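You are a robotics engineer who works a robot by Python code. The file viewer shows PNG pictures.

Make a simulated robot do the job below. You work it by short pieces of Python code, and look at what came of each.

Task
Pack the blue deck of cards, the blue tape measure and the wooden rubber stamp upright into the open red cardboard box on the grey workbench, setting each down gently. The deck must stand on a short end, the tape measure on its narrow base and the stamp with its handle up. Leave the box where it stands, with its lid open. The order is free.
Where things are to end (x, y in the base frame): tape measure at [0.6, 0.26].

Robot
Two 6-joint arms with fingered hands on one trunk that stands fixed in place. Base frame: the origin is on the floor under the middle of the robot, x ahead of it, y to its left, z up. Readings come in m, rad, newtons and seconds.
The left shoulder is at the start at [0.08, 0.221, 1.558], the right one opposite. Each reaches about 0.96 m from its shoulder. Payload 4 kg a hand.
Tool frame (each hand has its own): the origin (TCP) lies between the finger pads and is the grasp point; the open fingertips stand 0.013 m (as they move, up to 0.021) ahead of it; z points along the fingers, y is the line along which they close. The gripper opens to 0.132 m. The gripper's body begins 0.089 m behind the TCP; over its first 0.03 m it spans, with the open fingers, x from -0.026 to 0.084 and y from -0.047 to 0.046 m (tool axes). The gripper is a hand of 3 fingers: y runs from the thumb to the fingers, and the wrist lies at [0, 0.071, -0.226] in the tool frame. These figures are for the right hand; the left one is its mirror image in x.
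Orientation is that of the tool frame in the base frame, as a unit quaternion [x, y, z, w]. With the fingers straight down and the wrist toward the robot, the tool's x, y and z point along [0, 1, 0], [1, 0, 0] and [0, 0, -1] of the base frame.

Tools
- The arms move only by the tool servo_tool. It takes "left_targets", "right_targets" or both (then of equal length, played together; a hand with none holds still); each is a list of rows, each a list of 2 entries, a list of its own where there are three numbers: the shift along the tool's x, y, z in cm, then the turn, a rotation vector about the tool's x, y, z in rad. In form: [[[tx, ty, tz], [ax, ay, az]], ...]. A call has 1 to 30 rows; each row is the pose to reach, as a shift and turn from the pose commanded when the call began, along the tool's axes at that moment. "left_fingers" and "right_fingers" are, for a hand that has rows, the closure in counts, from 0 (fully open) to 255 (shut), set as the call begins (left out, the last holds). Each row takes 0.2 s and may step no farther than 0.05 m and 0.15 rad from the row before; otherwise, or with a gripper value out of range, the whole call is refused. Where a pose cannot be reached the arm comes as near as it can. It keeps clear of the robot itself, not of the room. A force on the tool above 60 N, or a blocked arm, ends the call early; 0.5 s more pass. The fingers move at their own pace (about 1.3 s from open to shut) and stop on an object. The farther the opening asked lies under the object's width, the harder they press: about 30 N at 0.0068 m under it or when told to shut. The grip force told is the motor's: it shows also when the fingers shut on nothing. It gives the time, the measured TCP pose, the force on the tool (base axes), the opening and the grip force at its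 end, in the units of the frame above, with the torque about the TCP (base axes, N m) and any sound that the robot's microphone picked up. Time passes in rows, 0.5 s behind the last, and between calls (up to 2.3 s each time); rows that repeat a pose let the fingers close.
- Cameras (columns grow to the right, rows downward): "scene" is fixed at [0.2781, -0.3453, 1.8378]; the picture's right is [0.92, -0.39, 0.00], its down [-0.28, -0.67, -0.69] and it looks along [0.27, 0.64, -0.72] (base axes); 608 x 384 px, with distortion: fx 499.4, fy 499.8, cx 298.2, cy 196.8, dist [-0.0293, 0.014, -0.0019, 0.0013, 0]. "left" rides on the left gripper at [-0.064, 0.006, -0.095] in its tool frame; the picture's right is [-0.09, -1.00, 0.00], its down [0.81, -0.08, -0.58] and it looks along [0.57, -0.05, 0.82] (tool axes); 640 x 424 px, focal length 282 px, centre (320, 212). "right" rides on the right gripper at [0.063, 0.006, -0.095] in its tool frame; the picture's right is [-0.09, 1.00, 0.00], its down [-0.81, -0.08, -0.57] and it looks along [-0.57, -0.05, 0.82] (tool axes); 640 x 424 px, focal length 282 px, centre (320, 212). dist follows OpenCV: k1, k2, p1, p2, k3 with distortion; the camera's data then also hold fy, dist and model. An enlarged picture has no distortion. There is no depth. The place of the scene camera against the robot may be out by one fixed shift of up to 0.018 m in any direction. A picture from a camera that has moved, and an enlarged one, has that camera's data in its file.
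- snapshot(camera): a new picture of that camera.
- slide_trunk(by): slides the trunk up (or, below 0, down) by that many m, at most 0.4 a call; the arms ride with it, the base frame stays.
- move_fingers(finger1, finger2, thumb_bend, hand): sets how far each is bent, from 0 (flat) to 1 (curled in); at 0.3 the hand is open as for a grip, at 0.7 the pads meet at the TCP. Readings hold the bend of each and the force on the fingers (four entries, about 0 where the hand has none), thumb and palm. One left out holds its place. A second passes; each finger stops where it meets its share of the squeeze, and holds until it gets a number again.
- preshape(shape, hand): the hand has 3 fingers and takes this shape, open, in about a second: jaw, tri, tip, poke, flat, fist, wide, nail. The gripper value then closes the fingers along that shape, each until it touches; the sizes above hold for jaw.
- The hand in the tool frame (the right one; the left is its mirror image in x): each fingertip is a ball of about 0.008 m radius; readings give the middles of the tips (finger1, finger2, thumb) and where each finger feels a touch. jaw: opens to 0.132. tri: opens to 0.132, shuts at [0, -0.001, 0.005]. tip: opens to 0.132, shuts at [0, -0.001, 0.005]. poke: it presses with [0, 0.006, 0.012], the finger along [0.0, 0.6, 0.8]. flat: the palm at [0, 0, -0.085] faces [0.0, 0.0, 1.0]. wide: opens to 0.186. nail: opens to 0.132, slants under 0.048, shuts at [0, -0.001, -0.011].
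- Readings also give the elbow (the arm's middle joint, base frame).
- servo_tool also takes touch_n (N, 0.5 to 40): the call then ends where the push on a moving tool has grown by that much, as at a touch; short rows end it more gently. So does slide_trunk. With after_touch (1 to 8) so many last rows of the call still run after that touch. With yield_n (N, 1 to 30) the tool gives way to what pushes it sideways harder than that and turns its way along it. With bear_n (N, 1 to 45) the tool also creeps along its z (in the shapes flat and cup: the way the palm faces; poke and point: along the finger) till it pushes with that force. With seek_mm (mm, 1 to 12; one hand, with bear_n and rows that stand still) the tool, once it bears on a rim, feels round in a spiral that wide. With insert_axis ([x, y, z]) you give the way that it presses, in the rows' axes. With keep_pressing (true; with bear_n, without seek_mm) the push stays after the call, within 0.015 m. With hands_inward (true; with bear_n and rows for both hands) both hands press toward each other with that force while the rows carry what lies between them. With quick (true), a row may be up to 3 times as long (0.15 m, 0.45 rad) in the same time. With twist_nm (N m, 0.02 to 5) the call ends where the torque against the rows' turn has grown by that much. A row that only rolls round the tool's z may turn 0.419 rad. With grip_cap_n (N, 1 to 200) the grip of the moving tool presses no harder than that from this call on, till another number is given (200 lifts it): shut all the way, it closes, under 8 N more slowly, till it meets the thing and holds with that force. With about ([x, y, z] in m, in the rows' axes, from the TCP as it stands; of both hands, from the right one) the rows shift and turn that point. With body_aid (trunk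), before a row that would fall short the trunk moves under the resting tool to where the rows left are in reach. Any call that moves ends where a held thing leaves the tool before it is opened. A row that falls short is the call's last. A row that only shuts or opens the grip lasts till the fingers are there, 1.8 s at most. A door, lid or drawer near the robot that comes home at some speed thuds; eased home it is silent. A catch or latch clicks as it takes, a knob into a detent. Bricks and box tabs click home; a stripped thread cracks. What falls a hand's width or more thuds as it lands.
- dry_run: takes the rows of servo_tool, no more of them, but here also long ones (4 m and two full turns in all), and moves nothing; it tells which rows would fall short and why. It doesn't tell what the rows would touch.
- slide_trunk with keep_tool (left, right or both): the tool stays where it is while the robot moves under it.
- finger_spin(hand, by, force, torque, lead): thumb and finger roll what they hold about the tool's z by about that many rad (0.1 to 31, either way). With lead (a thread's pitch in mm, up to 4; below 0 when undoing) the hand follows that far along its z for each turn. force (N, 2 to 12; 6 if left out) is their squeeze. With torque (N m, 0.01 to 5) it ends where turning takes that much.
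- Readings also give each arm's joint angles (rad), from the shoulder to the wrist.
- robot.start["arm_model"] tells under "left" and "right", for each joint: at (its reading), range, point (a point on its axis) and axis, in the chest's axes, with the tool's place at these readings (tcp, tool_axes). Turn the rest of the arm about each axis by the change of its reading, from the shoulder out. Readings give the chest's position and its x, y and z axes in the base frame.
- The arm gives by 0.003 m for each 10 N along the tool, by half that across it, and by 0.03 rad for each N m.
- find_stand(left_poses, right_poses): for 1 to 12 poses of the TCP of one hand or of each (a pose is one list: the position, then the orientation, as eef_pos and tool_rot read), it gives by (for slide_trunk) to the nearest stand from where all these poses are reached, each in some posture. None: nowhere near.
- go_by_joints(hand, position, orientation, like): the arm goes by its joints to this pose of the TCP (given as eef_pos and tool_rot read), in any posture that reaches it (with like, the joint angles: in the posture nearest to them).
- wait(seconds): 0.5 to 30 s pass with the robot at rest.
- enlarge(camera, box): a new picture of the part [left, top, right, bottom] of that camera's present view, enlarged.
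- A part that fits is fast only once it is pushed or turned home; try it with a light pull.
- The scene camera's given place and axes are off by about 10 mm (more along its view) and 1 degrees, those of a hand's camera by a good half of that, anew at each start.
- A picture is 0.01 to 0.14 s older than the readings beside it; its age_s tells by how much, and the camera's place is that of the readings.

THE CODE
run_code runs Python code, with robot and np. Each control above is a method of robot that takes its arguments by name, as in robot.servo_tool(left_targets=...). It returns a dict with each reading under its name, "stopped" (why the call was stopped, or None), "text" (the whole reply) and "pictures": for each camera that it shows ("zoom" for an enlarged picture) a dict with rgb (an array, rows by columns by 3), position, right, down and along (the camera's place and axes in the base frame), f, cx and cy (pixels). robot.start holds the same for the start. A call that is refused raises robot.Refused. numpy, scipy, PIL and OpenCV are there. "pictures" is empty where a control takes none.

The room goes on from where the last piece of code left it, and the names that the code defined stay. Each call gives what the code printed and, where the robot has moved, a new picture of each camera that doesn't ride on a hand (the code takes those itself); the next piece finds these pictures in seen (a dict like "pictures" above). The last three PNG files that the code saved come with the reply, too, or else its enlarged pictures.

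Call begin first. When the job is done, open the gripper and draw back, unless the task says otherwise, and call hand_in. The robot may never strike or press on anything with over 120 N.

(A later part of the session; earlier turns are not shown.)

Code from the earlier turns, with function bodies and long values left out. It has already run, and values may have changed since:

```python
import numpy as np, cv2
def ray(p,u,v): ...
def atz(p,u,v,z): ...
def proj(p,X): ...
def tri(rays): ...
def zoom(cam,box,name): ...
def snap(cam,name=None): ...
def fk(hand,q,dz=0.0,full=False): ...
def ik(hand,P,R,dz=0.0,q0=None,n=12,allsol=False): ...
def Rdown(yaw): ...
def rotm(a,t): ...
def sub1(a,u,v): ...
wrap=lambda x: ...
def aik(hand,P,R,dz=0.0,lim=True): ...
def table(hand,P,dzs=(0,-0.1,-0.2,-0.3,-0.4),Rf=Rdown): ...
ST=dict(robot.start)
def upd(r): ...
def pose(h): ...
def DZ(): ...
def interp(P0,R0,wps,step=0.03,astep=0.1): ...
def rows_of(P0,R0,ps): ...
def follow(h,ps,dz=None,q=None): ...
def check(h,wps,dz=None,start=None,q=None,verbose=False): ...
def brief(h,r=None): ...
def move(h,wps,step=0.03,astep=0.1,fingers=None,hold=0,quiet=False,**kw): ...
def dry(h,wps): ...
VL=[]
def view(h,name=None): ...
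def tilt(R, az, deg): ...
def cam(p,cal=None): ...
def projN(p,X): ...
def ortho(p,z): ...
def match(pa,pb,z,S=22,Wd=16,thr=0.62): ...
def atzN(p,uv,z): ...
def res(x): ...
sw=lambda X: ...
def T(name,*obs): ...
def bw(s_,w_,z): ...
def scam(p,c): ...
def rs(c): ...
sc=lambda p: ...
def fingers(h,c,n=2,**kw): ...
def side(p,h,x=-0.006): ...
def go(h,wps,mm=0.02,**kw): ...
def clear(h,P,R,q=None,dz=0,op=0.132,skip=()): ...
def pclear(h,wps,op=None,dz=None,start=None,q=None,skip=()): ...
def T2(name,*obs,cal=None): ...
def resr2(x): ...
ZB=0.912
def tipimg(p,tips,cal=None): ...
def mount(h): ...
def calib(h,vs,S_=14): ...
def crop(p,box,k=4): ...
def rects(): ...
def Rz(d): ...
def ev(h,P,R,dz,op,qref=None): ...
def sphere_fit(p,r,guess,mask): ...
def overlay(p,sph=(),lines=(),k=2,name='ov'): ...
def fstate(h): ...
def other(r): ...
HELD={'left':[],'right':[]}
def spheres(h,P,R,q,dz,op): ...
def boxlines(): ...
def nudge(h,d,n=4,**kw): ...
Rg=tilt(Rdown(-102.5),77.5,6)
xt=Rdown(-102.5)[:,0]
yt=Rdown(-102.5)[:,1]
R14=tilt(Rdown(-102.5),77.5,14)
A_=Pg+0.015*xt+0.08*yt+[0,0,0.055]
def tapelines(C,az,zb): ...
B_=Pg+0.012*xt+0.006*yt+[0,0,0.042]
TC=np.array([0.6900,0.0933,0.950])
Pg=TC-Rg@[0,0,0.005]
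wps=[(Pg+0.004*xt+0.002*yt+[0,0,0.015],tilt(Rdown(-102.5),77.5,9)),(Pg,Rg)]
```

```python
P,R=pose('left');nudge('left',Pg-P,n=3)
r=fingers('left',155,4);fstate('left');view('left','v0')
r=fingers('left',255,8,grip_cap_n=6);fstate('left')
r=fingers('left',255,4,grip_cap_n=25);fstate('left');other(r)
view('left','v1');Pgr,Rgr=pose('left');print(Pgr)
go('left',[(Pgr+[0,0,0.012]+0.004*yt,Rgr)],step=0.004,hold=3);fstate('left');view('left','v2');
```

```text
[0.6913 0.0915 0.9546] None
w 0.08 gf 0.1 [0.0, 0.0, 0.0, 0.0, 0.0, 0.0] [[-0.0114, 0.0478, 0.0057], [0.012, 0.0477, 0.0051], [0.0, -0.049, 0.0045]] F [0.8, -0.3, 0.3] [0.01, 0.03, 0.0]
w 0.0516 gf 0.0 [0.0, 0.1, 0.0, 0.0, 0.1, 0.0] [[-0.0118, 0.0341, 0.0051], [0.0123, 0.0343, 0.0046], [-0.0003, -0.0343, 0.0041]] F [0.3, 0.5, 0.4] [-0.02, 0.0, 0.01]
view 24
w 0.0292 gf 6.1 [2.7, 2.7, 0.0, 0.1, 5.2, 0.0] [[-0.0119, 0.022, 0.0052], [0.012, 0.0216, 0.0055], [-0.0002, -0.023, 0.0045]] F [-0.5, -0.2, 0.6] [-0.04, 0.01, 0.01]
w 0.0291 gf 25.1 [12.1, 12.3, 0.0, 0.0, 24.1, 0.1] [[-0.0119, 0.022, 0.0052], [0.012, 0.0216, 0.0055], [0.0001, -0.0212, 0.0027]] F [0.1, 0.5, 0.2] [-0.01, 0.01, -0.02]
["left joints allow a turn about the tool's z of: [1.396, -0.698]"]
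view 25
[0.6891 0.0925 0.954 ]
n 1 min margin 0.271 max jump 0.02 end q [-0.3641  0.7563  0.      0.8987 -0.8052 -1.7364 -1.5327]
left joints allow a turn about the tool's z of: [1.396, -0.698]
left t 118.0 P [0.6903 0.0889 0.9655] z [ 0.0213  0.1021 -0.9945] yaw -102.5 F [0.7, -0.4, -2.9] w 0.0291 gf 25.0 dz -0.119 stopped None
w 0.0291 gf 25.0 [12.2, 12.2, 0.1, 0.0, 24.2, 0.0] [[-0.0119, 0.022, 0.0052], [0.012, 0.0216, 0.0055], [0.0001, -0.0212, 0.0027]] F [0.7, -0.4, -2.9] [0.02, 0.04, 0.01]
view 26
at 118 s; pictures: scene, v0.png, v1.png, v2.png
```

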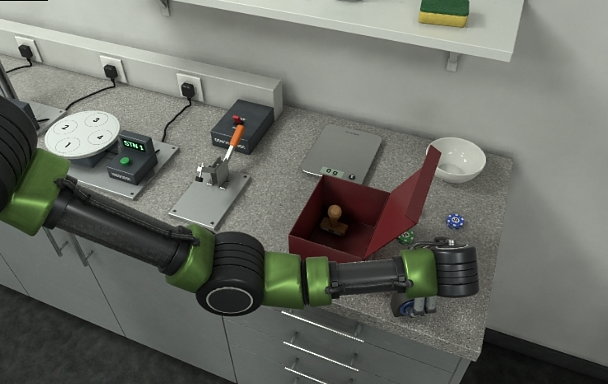

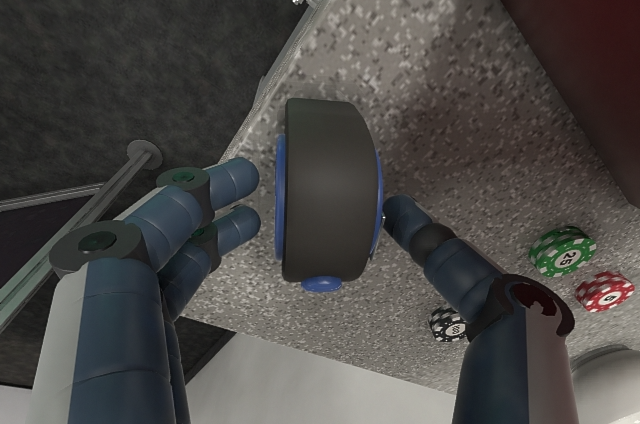

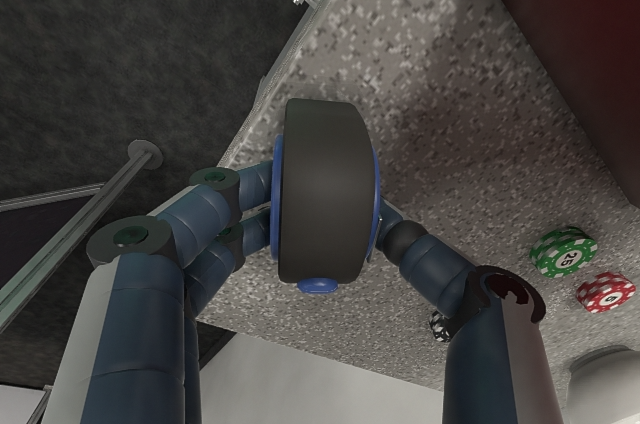

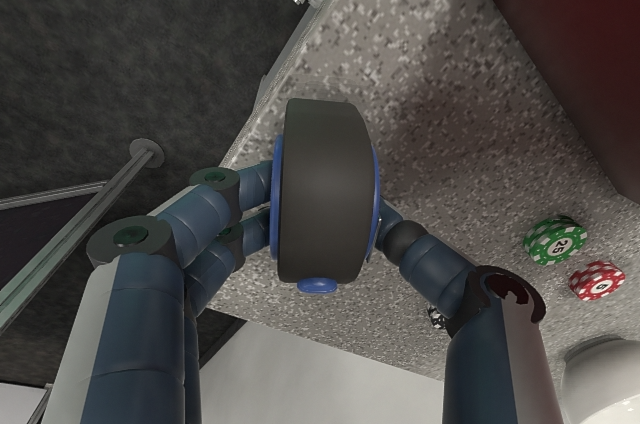

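```python
TAPEc=np.array([0.6910,0.0930,ZB])  # middle of its base when gripped
tb=Rgr.T@(TAPEc-Pgr);print(tb)
HELD['left']=[(Rgr.T@(TAPEc+xt*a+[0,0,z]-Pgr),0.018) for a in(-0.02,0,0.02) for z in(0.018,0.05)]
P,R=pose('left')
wps=[(P+0.06*yt+[0,0,0.015],Rgr),(np.array([0.60,0.0,0.99]),Rz(-8)@Rgr),(np.array([0.52,0.07,0.99]),Rz(-8)@Rgr)]
pclear('left',wps)
Pm=np.array([0.50,0.09,1.0]);R0_=Rz(-8)@Rgr
turn=[(Pm,tilt(Rz(d)@Rgr,-15,t)) for d,t in[(0,5),(30,14),(60,22),(100,25),(140,22),(180,14),(210,5),(237.5,0)]]
ps,qs=check('left',turn,dz=0.0,start=(wps[-1][0]+[0,0,0.12],R0_));print([float(round(m,2)) for _,m,_ in qs])
pclear('left',turn,dz=0.0,start=(wps[-1][0]+[0,0,0.12],R0_))
```

```text
[0.0019 0.0035 0.0419]
n 10 min margin 0.007 max jump 0.18 end q [-0.531   0.3013  0.      1.7209 -0.8926 -2.0006 -1.8019]
[(0.0165, 'bench', 'held'), (0.0174, 'bfront', 'held'), (0.0346, 'lid', 'body'), (0.0406, 'flap', 'flange')]
n 51 min margin -0.188 max jump 0.79 end q [-0.1826 -0.059   0.      1.843   0.4669 -1.123   2.4783]
[0.04, 0.08, 0.12, 0.16, 0.12, 0.08, 0.04, 0.01, -0.03, -0.06, -0.08, -0.11, -0.12, -0.14, -0.15, -0.16, -0.17, -0.18, -0.19, -0.19, -0.18, -0.18, -0.16, -0.15, -0.14, -0.12, -0.1, -0.08, -0.06, -0.03, 0.01, 0.04, 0.07, 0.11, 0.15, 0.19, 0.23, 0.28, 0.32, 0.37, 0.42, 0.47, 0.51, 0.56, 0.6, 0.65, 0.7, 0.75, 0.74, 0.64, 0.52]
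n 51 min margin -0.188 max jump 0.79 end q [-0.1826 -0.059   0.      1.843   0.4669 -1.123   2.4783]
[(0.071, 'lid', 'cam'), (0.0756, 'front', 'cam'), (0.0807, 'rightw', 'cam'), (0.0827, 'bench', 'held')]
at 118 s; pictures: none, as the robot has not moved
```

```python
wps=[(P+0.06*yt+[0,0,0.015],Rgr),(np.array([0.62,-0.01,0.98]),Rz(-8)@Rgr)]
pclear('left',wps)
for Pm in [[0.56,0.0,0.96],[0.57,-0.02,0.93],[0.58,-0.04,0.95]]:
  for k in [1.0,1.3]:
    Pm=np.array(Pm);turn=[(Pm,tilt(Rz(d)@Rgr,-27,t*k)) for d,t in[(-5,5),(25,16),(55,23),(85,25),(120,22),(160,14),(200,5)]]
    print(Pm,k);pclear('left',turn,dz=0.01,start=(wps[-1][0]+[0,0,0.13],R0_))
```

```text
n 6 min margin 0.142 max jump 0.12 end q [-0.5616  0.6477  0.      1.1338 -0.8261 -1.8648 -1.5868]
[(0.0165, 'bench', 'held'), (0.0174, 'bfront', 'held'), (0.0346, 'lid', 'body'), (0.0406, 'flap', 'flange')]
[0.56 0.   0.96] 1.0
n 47 min margin 0.071 max jump 0.23 end q [-0.2598  0.2323  0.      1.3307  0.8021 -1.2253  1.7781]
[(0.0383, 'flap', 'wrist'), (0.0441, 'lid', 'wrist'), (0.0825, 'bench', 'held'), (0.0825, 'bfront', 'held')]
[0.56 0.   0.96] 1.3
n 47 min margin 0.158 max jump 0.24 end q [-0.2573  0.2173  0.      1.3453  0.8152 -1.2092  1.7561]
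[(0.0535, 'flap', 'wrist'), (0.0564, 'lid', 'wrist'), (0.0822, 'bench', 'held'), (0.0822, 'bfront', 'held')]
[ 0.57 -0.02  0.93] 1.0
n 48 min margin 0.174 max jump 0.21 end q [-0.2947  0.2945  0.      1.1554  0.8289 -1.1223  1.7147]
[(0.0359, 'lid', 'wrist'), (0.0473, 'flap', 'wrist'), (0.0828, 'rightw', 'wrist'), (0.0837, 'front', 'wrist')]
[ 0.57 -0.02  0.93] 1.3
n 48 min margin 0.175 max jump 0.21 end q [-0.2926  0.2787  0.      1.172   0.8431 -1.1075  1.6921]
[(0.0444, 'lid', 'wrist'), (0.0595, 'flap', 'wrist'), (0.0809, 'rightw', 'wrist'), (0.082, 'front', 'wrist')]
[ 0.58 -0.04  0.95] 1.0
n 47 min margin 0.176 max jump 0.21 end q [-0.3274  0.3309  0.      1.1621  0.8065 -1.128   1.7742]
[(0.0406, 'lid', 'wrist'), (0.0431, 'flap', 'wrist'), (0.0941, 'bench', 'held'), (0.0941, 'bfront', 'held')]
[ 0.58 -0.04  0.95] 1.3
n 47 min margin 0.178 max jump 0.21 end q [-0.3258  0.3147  0.      1.1798  0.8193 -1.1127  1.7531]
[(0.0481, 'lid', 'wrist'), (0.0521, 'flap', 'wrist'), (0.0937, 'bench', 'held'), (0.0937, 'bfront', 'held')]
at 118 s; pictures: none, as the robot has not moved
```

```python
go('left',wps,step=0.015)
r=upd(robot.slide_trunk(by=0.125));brief('left')
Pm=np.array([0.55,-0.04,0.94]);Rpl=Rz(237.5)@Rgr
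turn=[(Pm,tilt(Rz(d)@Rgr,-27,t*1.2)) for d,t in[(-5,5),(25,16),(55,23),(85,25),(120,22)]]
turn+=[([0.53,-0.01,0.96],tilt(Rz(160)@Rgr,-27,17)),([0.50,0.06,1.02],tilt(Rz(200)@Rgr,-20,8)),([0.48,0.15,1.11],Rpl)]
if pclear('left',turn)>0.04:
    go('left',turn,step=0.02,astep=0.09,hold=2);fstate('left');view('left','v0')
```

```text
n 6 min margin 0.142 max jump 0.12 end q [-0.5616  0.6477  0.      1.1338 -0.8261 -1.8648 -1.5868]
left joints allow a turn about the tool's z of: [1.396, -0.175]
left t 120.5 P [ 0.6204 -0.0093  0.9799] z [ 0.034   0.0973 -0.9947] yaw -110.6 F [0.1, 0.1, -2.8] w 0.0282 gf 24.9 dz -0.119 stopped None
left t 122.8 P [ 0.6216 -0.009   1.1039] z [ 0.032   0.0977 -0.9947] yaw -110.7 F [0.5, 0.4, -2.3] w 0.0282 gf 25.3 dz 0.006 stopped None
n 55 min margin 0.171 max jump 0.1 end q [-0.0152 -0.0543  0.      2.1527  0.5252 -1.4733  2.4901]
[(0.0774, 'flap', 'wrist'), (0.0781, 'lid', 'wrist'), (0.0876, 'front', 'held'), (0.1032, 'rightw', 'held')]
n 55 min margin 0.171 max jump 0.1 end q [-0.0152 -0.0543  0.      2.1527  0.5252 -1.4733  2.4901]
left joints allow a turn about the tool's z of: [3.142, -2.618]
left joints allow a turn about the tool's z of: [0.873, -0.524]
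left joints allow a turn about the tool's z of: [0.873, -0.349]
left t 137.3 P [0.4795 0.1503 1.11  ] z [ 0.0818 -0.072  -0.994 ] yaw 135.1 F [0.1, 1.4, -2.5] w 0.0284 gf 24.9 dz 0.005 stopped None
w 0.0284 gf 24.9 [11.9, 10.9, 0.0, 0.0, 22.8, 0.0] [[-0.0129, 0.0199, 0.0037], [0.0115, 0.0215, 0.0032], [-0.0008, -0.0219, 0.0041]] F [0.1, 1.4, -2.5] [0.0, 0.01, 0.01]
view 27
at 137 s; pictures: scene, v0.png
```

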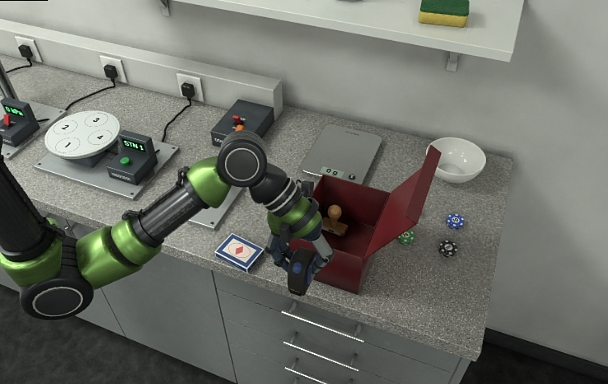

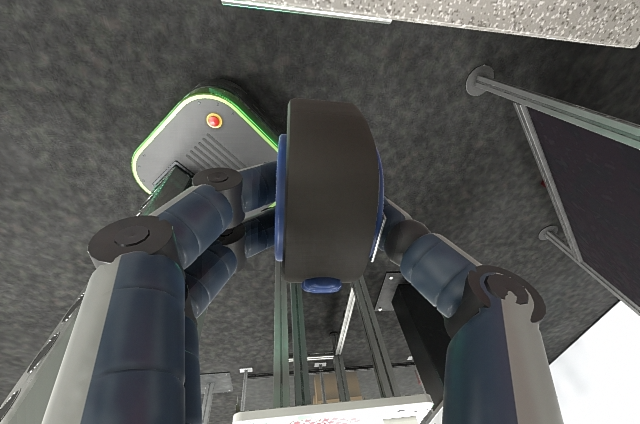

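```python
ZF=0.915
Pp=np.array([0.6,0.26,ZF])-Rpl@tb;print(Pp,sw(Pp))
wps=[(Pp+[0,0,0.155],Rpl)]
if pclear('left',wps)>0.015:
    go('left',wps,step=0.02,hold=2);view('left');overlay(VL[-1],lines=boxlines(),name='v0')
    wps=[(Pp+[0,0,0.012],Rpl)]
    if pclear('left',wps,skip=('bench',))>0.008:
        go('left',wps,step=0.01,hold=2,touch_n=4);fstate('left');view('left');overlay(VL[-1],lines=boxlines(),name='v1')
        zoom('scene',[250,130,440,300],'zh');
```

```text
[0.6006 0.2619 0.957 ] [0.6099 0.2395 0.957 ]
n 6 min margin 0.464 max jump 0.08 end q [ 0.2318  0.2821  0.      1.74    0.6571 -1.532   2.2664]
[(0.033, 'front', 'held'), (0.0738, 'leftw', 'held'), (0.0743, 'rightw', 'held'), (0.0759, 'lid', 'held')]
n 6 min margin 0.464 max jump 0.08 end q [ 0.2318  0.2821  0.      1.74    0.6571 -1.532   2.2664]
left joints allow a turn about the tool's z of: [0.873, -0.698]
left t 139.9 P [0.6007 0.2647 1.1145] z [ 0.0757 -0.0681 -0.9948] yaw 135.0 F [-0.4, 0.3, -3.0] w 0.0284 gf 25.4 dz 0.005 stopped None
view 28
n 5 min margin 0.53 max jump 0.09 end q [ 0.2318  0.2279  0.      1.3925  0.708  -1.2186  2.0091]
[(0.0131, 'front', 'held'), (0.016, 'leftw', 'prox'), (0.0245, 'rightw', 'prox'), (0.0281, 'lid', 'prox')]
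n 5 min margin 0.53 max jump 0.09 end q [ 0.2318  0.2279  0.      1.3925  0.708  -1.2186  2.0091]
left joints allow a turn about the tool's z of: [1.571, -0.698]
left t 146.6 P [0.6025 0.2615 0.9665] z [ 0.0757 -0.0681 -0.9948] yaw 135.0 F [0.5, 0.1, -2.6] w 0.0284 gf 24.6 dz 0.005 stopped None
w 0.0284 gf 24.6 [12.7, 11.3, 0.0, 0.1, 23.9, 0.0] [[-0.0114, 0.0209, 0.0038], [0.0113, 0.0212, 0.0046], [0.0003, -0.0213, 0.0028]] F [0.5, 0.1, -2.6] [0.0, 0.02, -0.01]
view 29
at 147 s; pictures: scene, left.png, v1.png, zh.png
```

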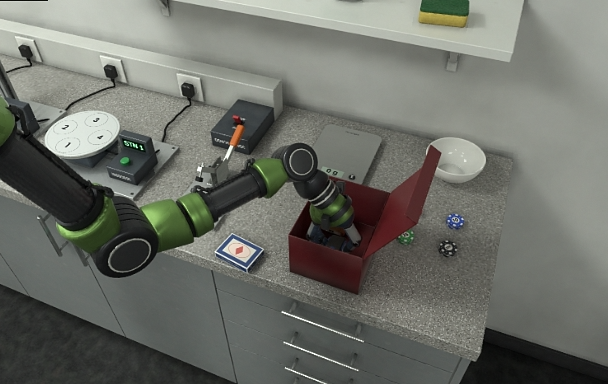

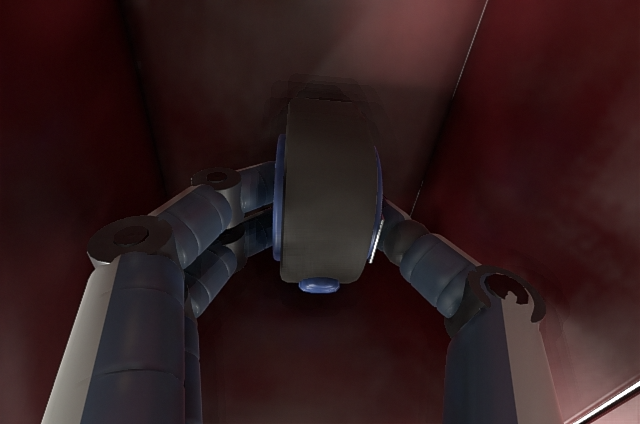

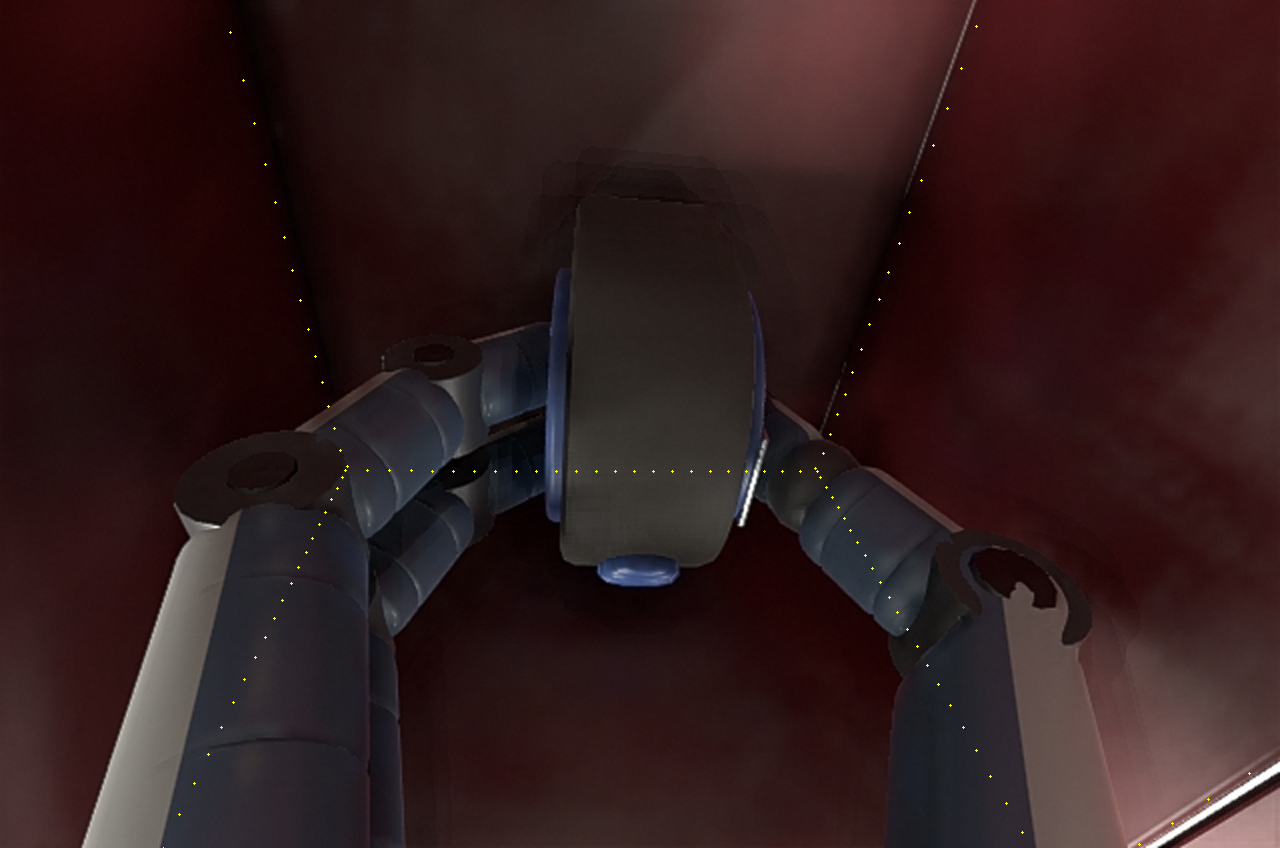

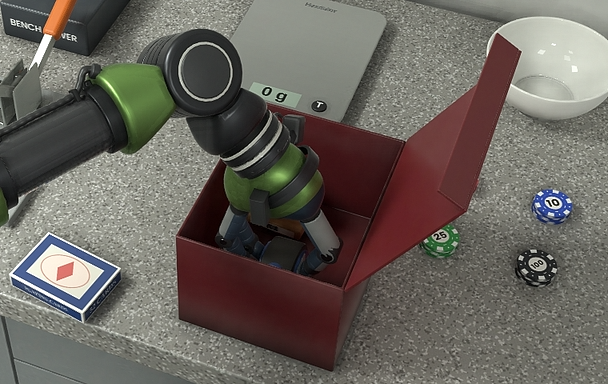

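```python
r=move('left',[(Pp+[0,0,-0.006],Rpl)],step=0.001,touch_n=3.0);fstate('left')
r=upd(robot.wait(seconds=0.6));fstate('left');print(pose('left')[0],Pp)
view('left','v0');
```

```text
left joints allow a turn about the tool's z of: [1.745, -0.698] | stopped in row 14 (left hand): the force on the tool changed by as much as was asked; the commanded pose now lies on the row's line, as far along as the tool got
left t 149.8 P [0.6008 0.2602 0.9567] z [ 0.0718 -0.074  -0.9947] yaw 135.1 F [0.4, -1.2, 0.2] w 0.0284 gf 25.2 dz 0.005 stopped stopped in row 14 (left hand): the force on the tool changed by as much as was asked; the commanded pose now lies on the row's line, as far along as the tool got
w 0.0284 gf 25.2 [12.7, 11.5, 0.0, 0.1, 24.6, 0.1] [[-0.0114, 0.0209, 0.0038], [0.0113, 0.0212, 0.0046], [0.0003, -0.0213, 0.0028]] F [0.4, -1.2, 0.2] [0.01, 0.04, -0.01]
w 0.0284 gf 25.8 [13.0, 11.8, 0.0, 0.0, 24.0, 0.0] [[-0.0114, 0.0209, 0.0038], [0.0113, 0.0212, 0.0046], [0.0003, -0.0213, 0.0028]] F [-1.0, -0.2, -0.6] [0.02, 0.05, -0.03]
[0.6016 0.2602 0.9584] [0.6006 0.2619 0.957 ]
view 30
at 150 s; pictures: scene, v0.png
```

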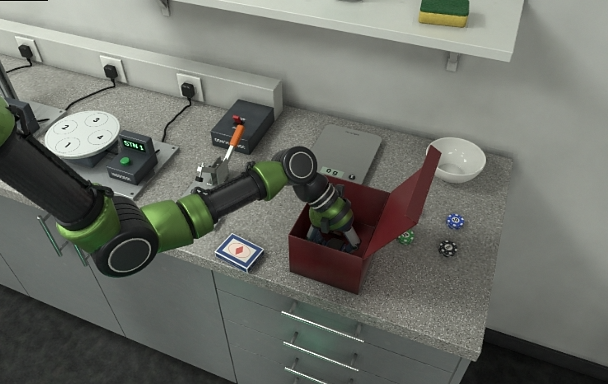

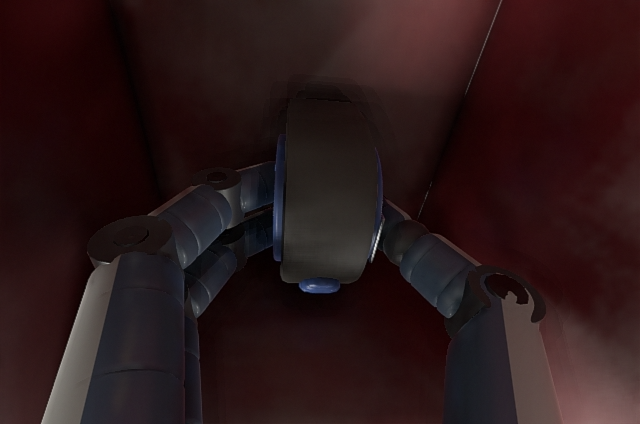

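```python
nudge('left',[0,0,-0.0008])
r=fingers('left',255,3,grip_cap_n=5);fstate('left')
r=fingers('left',158,5);fstate('left');other(r);view('left','v0');HELD['left']=[]
P,R=pose('left')
wps=[(P+[0,0,0.14],R)]
if pclear('left',wps)>0.005:
    go('left',wps,step=0.01,hold=2);view('left');overlay(VL[-1],lines=boxlines()+tapelines([0.6,0.26],-135,ZF),name='v1')
```

```text
[0.6018 0.26   0.9584] None
w 0.0284 gf 25.1 [13.0, 11.9, 0.0, 0.0, 24.1, 0.1] [[-0.0114, 0.0209, 0.0038], [0.0113, 0.0212, 0.0046], [0.0003, -0.0213, 0.0028]] F [0.5, 0.9, -1.1] [0.04, 0.05, 0.02]
w 0.0281 gf 6.1 [2.8, 2.7, 0.1, 0.0, 5.6, 0.1] [[-0.0115, 0.0214, 0.0054], [0.0128, 0.0224, 0.0047], [-0.0001, -0.0238, 0.0042]] F [-0.6, 0.1, -0.3] [0.04, -0.02, 0.01]
w 0.0504 gf 0.0 [0.0, 0.0, 0.0, 0.0, 0.0, 0.1] [[-0.0121, 0.0324, 0.005], [0.0121, 0.0336, 0.005], [-0.0007, -0.0353, 0.0042]] F [-0.1, 0.5, -0.1] [0.0, 0.02, -0.02]
["left joints allow a turn about the tool's z of: [1.745, -0.698]"]
view 31
n 5 min margin 0.507 max jump 0.08 end q [ 0.2298  0.2717  0.      1.7112  0.6595 -1.4997  2.2482]
[(0.014, 'leftw', 'prox'), (0.0194, 'rightw', 'prox'), (0.0214, 'lid', 'prox'), (0.0282, 'front', 'prox')]
n 5 min margin 0.507 max jump 0.08 end q [ 0.2298  0.2717  0.      1.7112  0.6595 -1.4997  2.2482]
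left joints allow a turn about the tool's z of: [0.873, -0.698]
left t 157.8 P [0.5997 0.2617 1.0976] z [ 0.0744 -0.0751 -0.9944] yaw 135.1 F [0.4, 0.4, 0.3] w 0.0504 gf 0.1 dz 0.005 stopped None
view 32
at 158 s; pictures: scene, v0.png, left.png, v1.png
```

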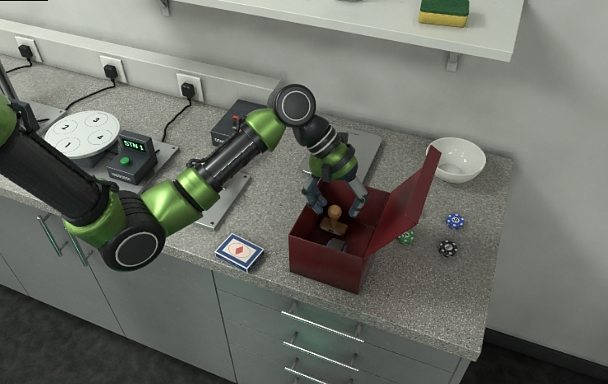

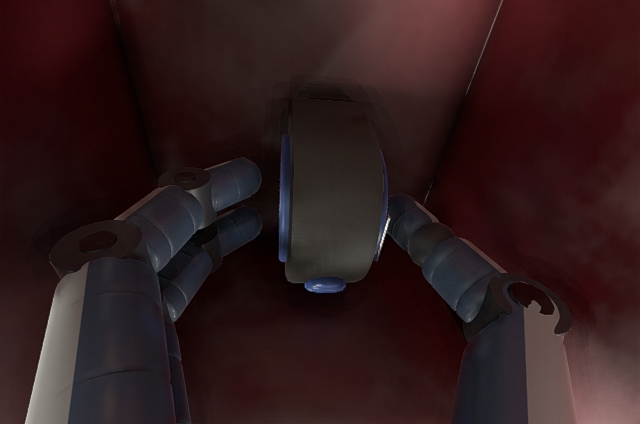

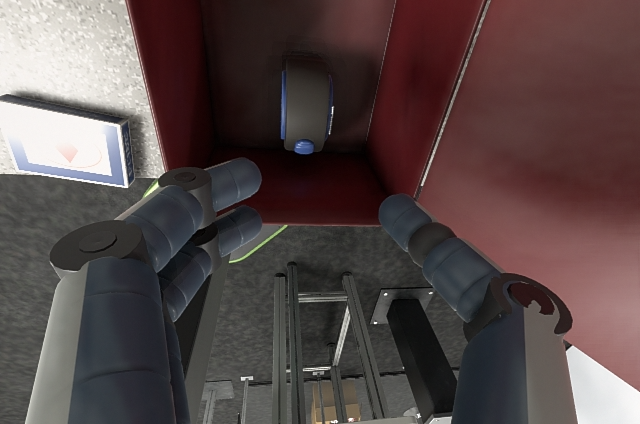

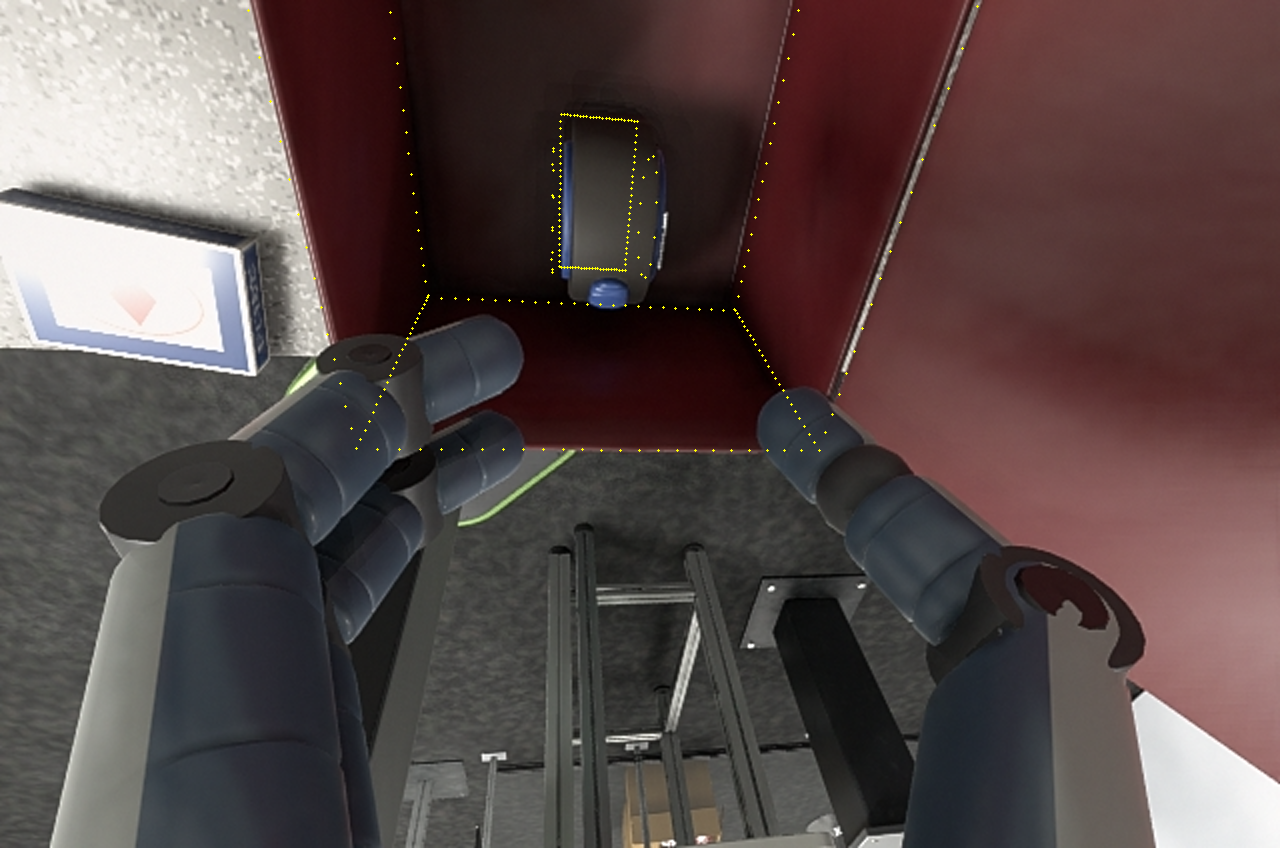

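```python
DC=np.array([0.4165,0.3686,0.921]);Rd=Rdown(-144.5)
def Rhor(phi,pitch=0):
    a=np.radians(phi);z=np.array([np.cos(a),np.sin(a),0]);x=np.array([0,0,-1.]);R=np.c_[x,np.cross(z,x),z]
    return R@rotm([0,1,0],np.radians(pitch))
for dz in [0,-0.1,-0.2]:
    g=aik('left',DC+[0,0,0.005],Rd,dz);print(dz,'grasp',g)
    for phi in [30,45,60,75]:
        Ph=bw(0.57,0.03,0.964);print('   ',phi,aik('left',Ph,Rhor(phi),dz))
```

```text
0 grasp [(array([ 0.3664, -0.2203,  0.    ,  1.8072, -0.2047, -0.9149, -2.82  ]), np.float64(0.18196191321516553))]
    30 [(array([ 0.7712, -0.3655,  0.    ,  1.3129, -1.1721,  1.0758,  2.4162]), np.float64(0.5857883869940963)), (array([ 0.7712, -0.3655,  0.    ,  1.3129,  1.9695, -1.0758, -0.7254]), np.float64(0.7864340120985682))]
    45 [(array([ 0.3673, -0.3953,  0.    ,  1.3306, -0.4511,  0.6867,  1.9292]), np.float64(0.756584584884358)), (array([ 0.3673, -0.3953,  0.    ,  1.3306,  2.6905, -0.6867, -1.2124]), np.float64(0.17181895684975812))]
    60 [(array([ 0.0058, -0.3381,  0.    ,  1.2955,  0.5556,  0.692 ,  1.1248]), np.float64(0.8138218638666745)), (array([ 0.0058, -0.3381,  0.    ,  1.2955, -2.586 , -0.692 , -2.0168]), np.float64(0.27632574990344727))]
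    75 [(array([-0.1764, -0.2195,  0.    ,  1.2072,  1.0689,  0.9408,  0.7498]), np.float64(0.9324536536426433)), (array([-0.1764, -0.2195,  0.    ,  1.2072, -2.0727, -0.9408, -2.3918]), np.float64(0.610153961176521))]
-0.1 grasp [(array([ 0.3664, -0.2063,  0.    ,  2.0869, -0.1735, -1.2035, -2.8831]), np.float64(0.11887803350344495))]
    30 [(array([ 0.7712, -0.5186,  0.    ,  1.7496, -1.3348,  0.9864,  2.7305]), np.float64(0.2714496650533844)), (array([ 0.7712, -0.5186,  0.    ,  1.7496,  1.8068, -0.9864, -0.4111]), np.float64(0.6333536598548792))]
    45 [(array([ 0.3673, -0.551 ,  0.    ,  1.7654, -0.6892,  0.4495,  2.2092]), np.float64(0.6008741426362012)), (array([ 0.3673, -0.551 ,  0.    ,  1.7654,  2.4524, -0.4496, -0.9324]), np.float64(0.40992468730876785))]
    60 [(array([ 0.0058, -0.4891,  0.    ,  1.7342,  0.8404,  0.4688,  0.7872]), np.float64(0.6628295903913997)), (array([ 0.0058, -0.4891,  0.    ,  1.7342, -2.3011, -0.4688, -2.3544]), np.float64(0.5612125178537495))]
    75 [(array([-0.1764, -0.3652,  0.    ,  1.6577,  1.3035,  0.8249,  0.3834]), np.float64(0.7867525137289388)), (array([-0.1764, -0.3652,  0.    ,  1.6577, -1.8381, -0.8249, -2.7582]), np.float64(0.24375602713030275))]
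-0.2 grasp [(array([ 0.3664, -0.1047,  0.    ,  2.3033, -0.1621, -1.5172, -2.9372]), np.float64(0.06480981318997969))]
    30 [(array([ 0.7712, -0.6025,  0.    ,  2.0974,  1.6255, -0.9478, -0.0937]), np.float64(0.4682427706062673))]
    45 [(array([ 0.3673, -0.64  ,  0.    ,  2.114 , -1.2465,  0.2958,  2.8036]), np.float64(0.19838992866132443)), (array([ 0.3673, -0.64  ,  0.    ,  2.114 ,  1.8951, -0.2958, -0.3381]), np.float64(0.45158041819595107))]
    60 [(array([ 0.0058, -0.5689,  0.    ,  2.0812,  1.4084,  0.3481,  0.1725]), np.float64(0.48445305826436647)), (array([ 0.0058, -0.5689,  0.    ,  2.0812, -1.7332, -0.3481, -2.9691]), np.float64(0.03283458948880291))]
    75 [(array([-0.1764, -0.4308,  0.    ,  2.0023,  1.5714,  0.7873, -0.001 ]), np.float64(0.5632812428855671))]
at 158 s; pictures: none, as the robot has not moved
```

```python
Pm=np.array([0.55,-0.04,0.94])
back=[([0.48,0.15,1.11],Rdown(135)),([0.50,0.06,1.02],tilt(Rdown(97),-20,8)),([0.53,-0.01,0.96],tilt(Rdown(57),-27,17))]
back+=[(Pm,tilt(Rdown(d-102.5),-27,t*1.2)) for d,t in[(120,22),(85,25),(55,23),(25,16),(-5,5)]]
back+=[([0.47,0.10,1.02],Rdown(-135)),([0.42,0.28,1.03],Rdown(-145)),(DC+[0,0,0.07],Rd)]
if pclear('left',back,op=0.1)>0.03:
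    go('left',back,fingers=75,astep=0.12,hold=2,grip_cap_n=200);view('left')
def decklines(C,R_):
    # R_ columns: length, width, thickness
    h=np.array([0.0458,0.0326,0.009]);L=[]
    for ax in range(3):
        for a in(-1,1):
            for b in(-1,1):
                v=np.zeros(3);v[(ax+1)%3]=a;v[(ax+2)%3]=b;e=np.zeros(3);e[ax]=1
                L.append((C+R_@((v-e)*h),C+R_@((v+e)*h)))
    return L
overlay(VL[-1],lines=decklines(DC,Rd),name='v0')
```

```text
n 72 min margin 0.142 max jump 0.16 end q [ 0.3664 -0.2216  0.      1.9817 -0.1833 -1.0849 -2.8596]
[(0.0206, 'leftw', 'fing'), (0.022, 'front', 'fing'), (0.0436, 'lid', 'fing'), (0.0585, 'rightw', 'fing')]
at 158 s; pictures: v0.png
```

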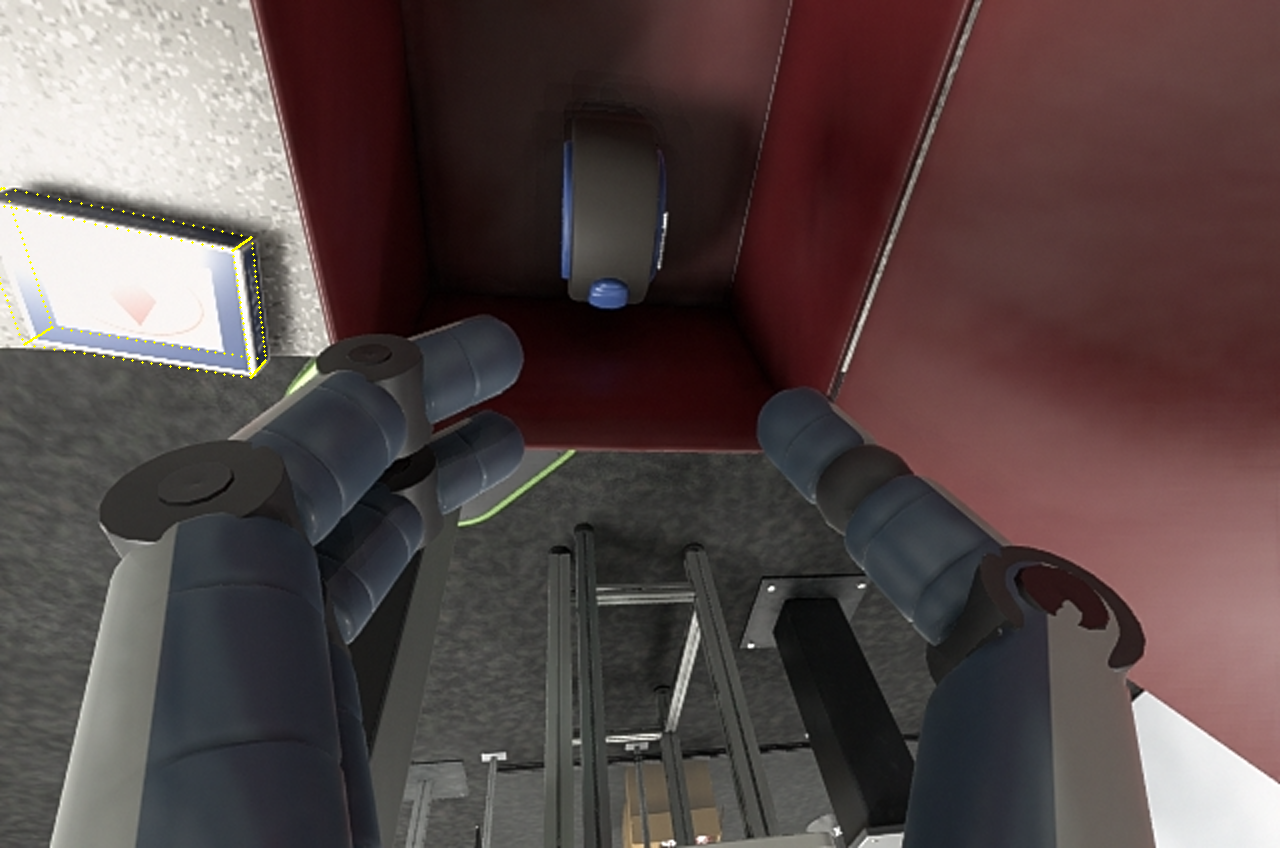

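```python
back[-3]=([0.45,0.09,1.03],Rdown(-138));back[-2]=([0.37,0.27,1.04],Rdown(-148))
if pclear('left',back,op=0.1)>0.03:
    go('left',back,fingers=75,astep=0.12,hold=2);view('left')
    overlay(VL[-1],lines=decklines(DC,Rd),name='v0')
```

```text
n 72 min margin 0.142 max jump 0.18 end q [ 0.3664 -0.2216  0.      1.9817 -0.1833 -1.0849 -2.8596]
[(0.0436, 'lid', 'fing'), (0.0465, 'front', 'fing'), (0.0484, 'leftw', 'fing'), (0.0585, 'rightw', 'fing')]
n 72 min margin 0.142 max jump 0.18 end q [ 0.3664 -0.2216  0.      1.9817 -0.1833 -1.0849 -2.8596]
left joints allow a turn about the tool's z of: [3.142, -2.618]
left joints allow a turn about the tool's z of: [0.175, -1.222]
left joints allow a turn about the tool's z of: [0.0, -1.571]
left t 171.9 P [0.4168 0.3701 0.9937] z [-0.0009  0.0027 -1.    ] yaw -144.6 F [0.3, -0.6, 0.2] w 0.093 gf 0.0 dz 0.005 stopped None
view 33
at 172 s; pictures: scene, left.png, v0.png
```

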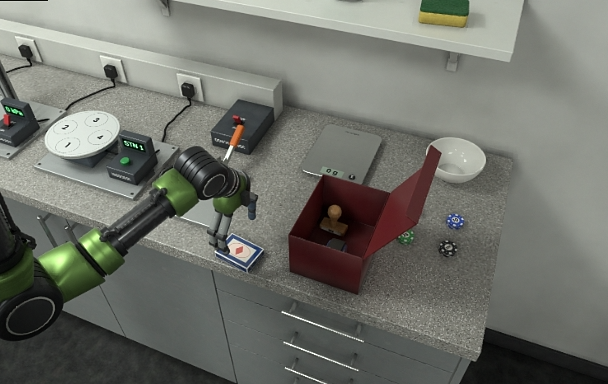

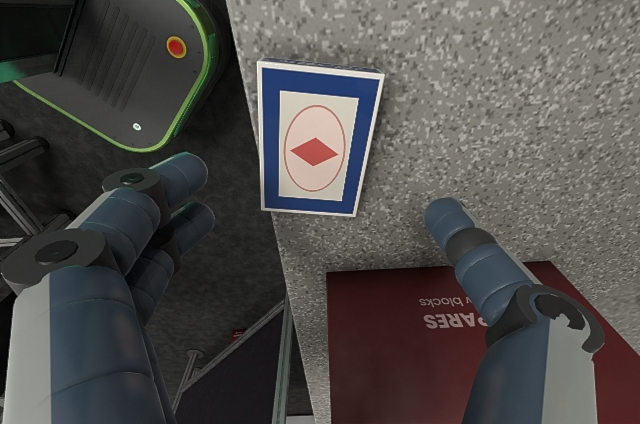

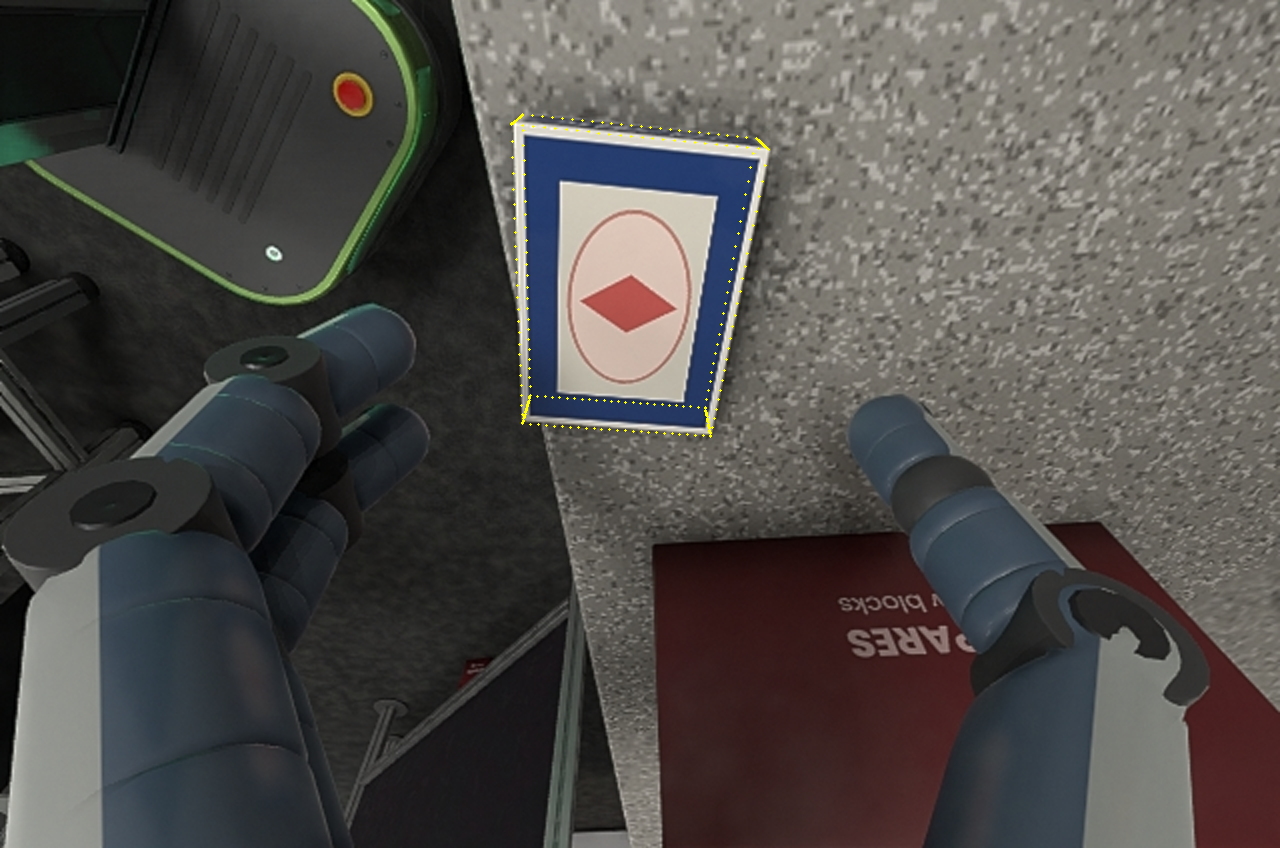

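```python
def jpath(h,qa,qb,n,dz): return [fk(h,qa+(qb-qa)*t,dz) for t in np.linspace(0,1,n+1)[1:]]
def orth(R):
    U,_,V=np.linalg.svd(R);return U@V
def near(h,P,R,qref,dz=None):
    s=aik(h,np.array(P),R,DZ() if dz is None else dz);return min(s,key=lambda a:np.abs(a[0]-qref).sum())[0]
PHI=62;Rh=Rhor(PHI);Ph=bw(0.572,0.025,0.964)
qa=near('left',DC+[-0.02,-0.02,0.10],Rd,np.array(ST['left_joint angles']))
qb=near('left',Ph+[-0.01,-0.01,0.07],Rh,np.array([0,-0.3,0,1.3,-2.5,-0.7,-2]));print(qa,qb)
jp=[(P,orth(R)) for P,R in jpath('left',qa,qb,18,DZ())]
for P,R in jp[::2]: print(sw(P),R[:,2],R[:,0])
HELD['left']=[(np.array([a,b,0.005]),0.011) for a in(-0.035,0.005,0.045) for b in(-0.025,0.025)]
wps=[(DC+[-0.02,-0.02,0.10],Rd)]+jp+[(Ph+[0,0,0.02],Rh)]
pclear('left',wps,op=0.065);dry('left',wps+[(Ph,Rh),(Ph-0.08*Rh[:,2],Rh)])
HELD['left']=[]
```

```text
[ 0.3241 -0.2819  0.      2.1198 -0.205  -1.1692 -2.8314] [-0.0616 -0.4592  0.      1.6013 -2.2871 -0.6082 -2.3268]
[0.5321 0.0171 1.0115] [-0.0325  0.0912 -0.9953] [ 0.5956 -0.7979 -0.0926]
[ 0.5425 -0.0142  1.0002] [-0.0886  0.2775 -0.9566] [ 0.5973 -0.7538 -0.274 ]
[ 0.553  -0.0401  0.9982] [-0.1231  0.4607 -0.879 ] [ 0.566  -0.695  -0.4435]
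[ 0.5632 -0.0574  1.0035] [-0.1263  0.6299 -0.7664] [ 0.5082 -0.6224 -0.5953]
[ 0.5723 -0.0644  1.0136] [-0.0917  0.7736 -0.627 ] [ 0.4305 -0.5369 -0.7255]
[ 0.5789 -0.06    1.0252] [-0.0176  0.8813 -0.4722] [ 0.3392 -0.4391 -0.832 ]
[ 0.5812 -0.0449  1.035 ] [ 0.0931  0.9443 -0.3155] [ 0.2405 -0.3288 -0.9133]
[ 0.5775 -0.0209  1.0401] [ 0.2325  0.9576 -0.1703] [ 0.1401 -0.2063 -0.9684]
[0.5664 0.0091 1.0382] [ 0.3891  0.9199 -0.0488] [ 0.0443 -0.0716 -0.9965]
n 38 min margin 0.152 max jump 0.12 end q [-0.0003 -0.3578  0.      1.3638 -2.4947 -0.6712 -2.105 ]
[(0.016, 'bench', 'held'), (0.0462, 'bfront', 'held'), (0.0603, 'front', 'prox'), (0.062, 'leftw', 'prox')]
every row is in reach
left fingertips at the last pose, as now bent (base frame): [[0.34, 0.345, 0.974], [0.34, 0.344, 0.95], [0.436, 0.293, 0.963]]
at 172 s; pictures: scene
```

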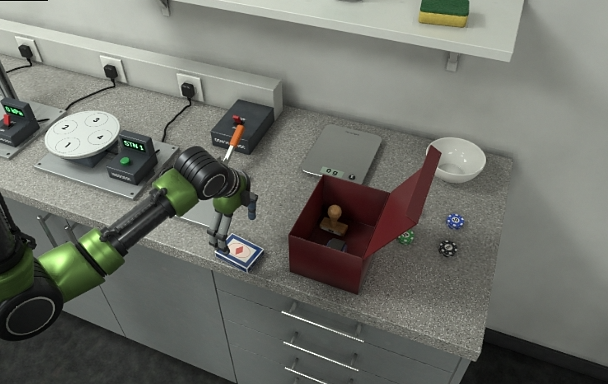

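```python
Pg=DC-0.005*Rd[:,0];Pg[2]=0.9265
go('left',[(Pg+[0,0,0.012],Rd)],step=0.012,hold=2,fingers=90,touch_n=4)
r=move('left',[(Pg+[0,0,-0.006],Rd)],step=0.001,touch_n=2.0);fstate('left')
P,R=pose('left');print(P+np.array(ST['left_fingertips'])@R.T)
view('left');overlay(VL[-1],lines=decklines(DC,Rd),name='v0')
```

```text
n 2 min margin 0.146 max jump 0.08 end q [ 0.3828 -0.2251  0.      1.832  -0.1892 -0.9313 -2.845 ]
left joints allow a turn about the tool's z of: [0.0, -1.92]
left t 174.6 P [0.4152 0.3721 0.9369] z [ 0.0081  0.0026 -1.    ] yaw -144.5 F [-0.1, -0.6, -0.1] w 0.0859 gf 0.0 dz 0.006 stopped None
left joints allow a turn about the tool's z of: [0.0, -1.92] | stopped in row 17 (left hand): the force on the tool changed by as much as was asked; the commanded pose now lies on the row's line, as far along as the tool got
left t 178.5 P [0.4136 0.3722 0.9246] z [ 0. -0. -1.] yaw -144.5 F [0.3, -0.1, 0.8] w 0.0853 gf 0.1 dz 0.006 stopped stopped in row 17 (left hand): the force on the tool changed by as much as was asked; the commanded pose now lies on the row's line, as far along as the tool got
w 0.0853 gf 0.1 [0.0, 0.0, 0.1, 0.1, 1.1, 0.0] [[-0.0122, 0.0509, 0.0044], [0.0116, 0.051, 0.0046], [0.0005, -0.0522, 0.0046]] F [0.3, -0.1, 0.8] [0.06, -0.09, 0.01]
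[[0.3651 0.3526 0.9202]
 [0.3788 0.3331 0.92  ]
 [0.4564 0.4021 0.92  ]]
view 34
at 178 s; pictures: scene, left.png, v0.png
```

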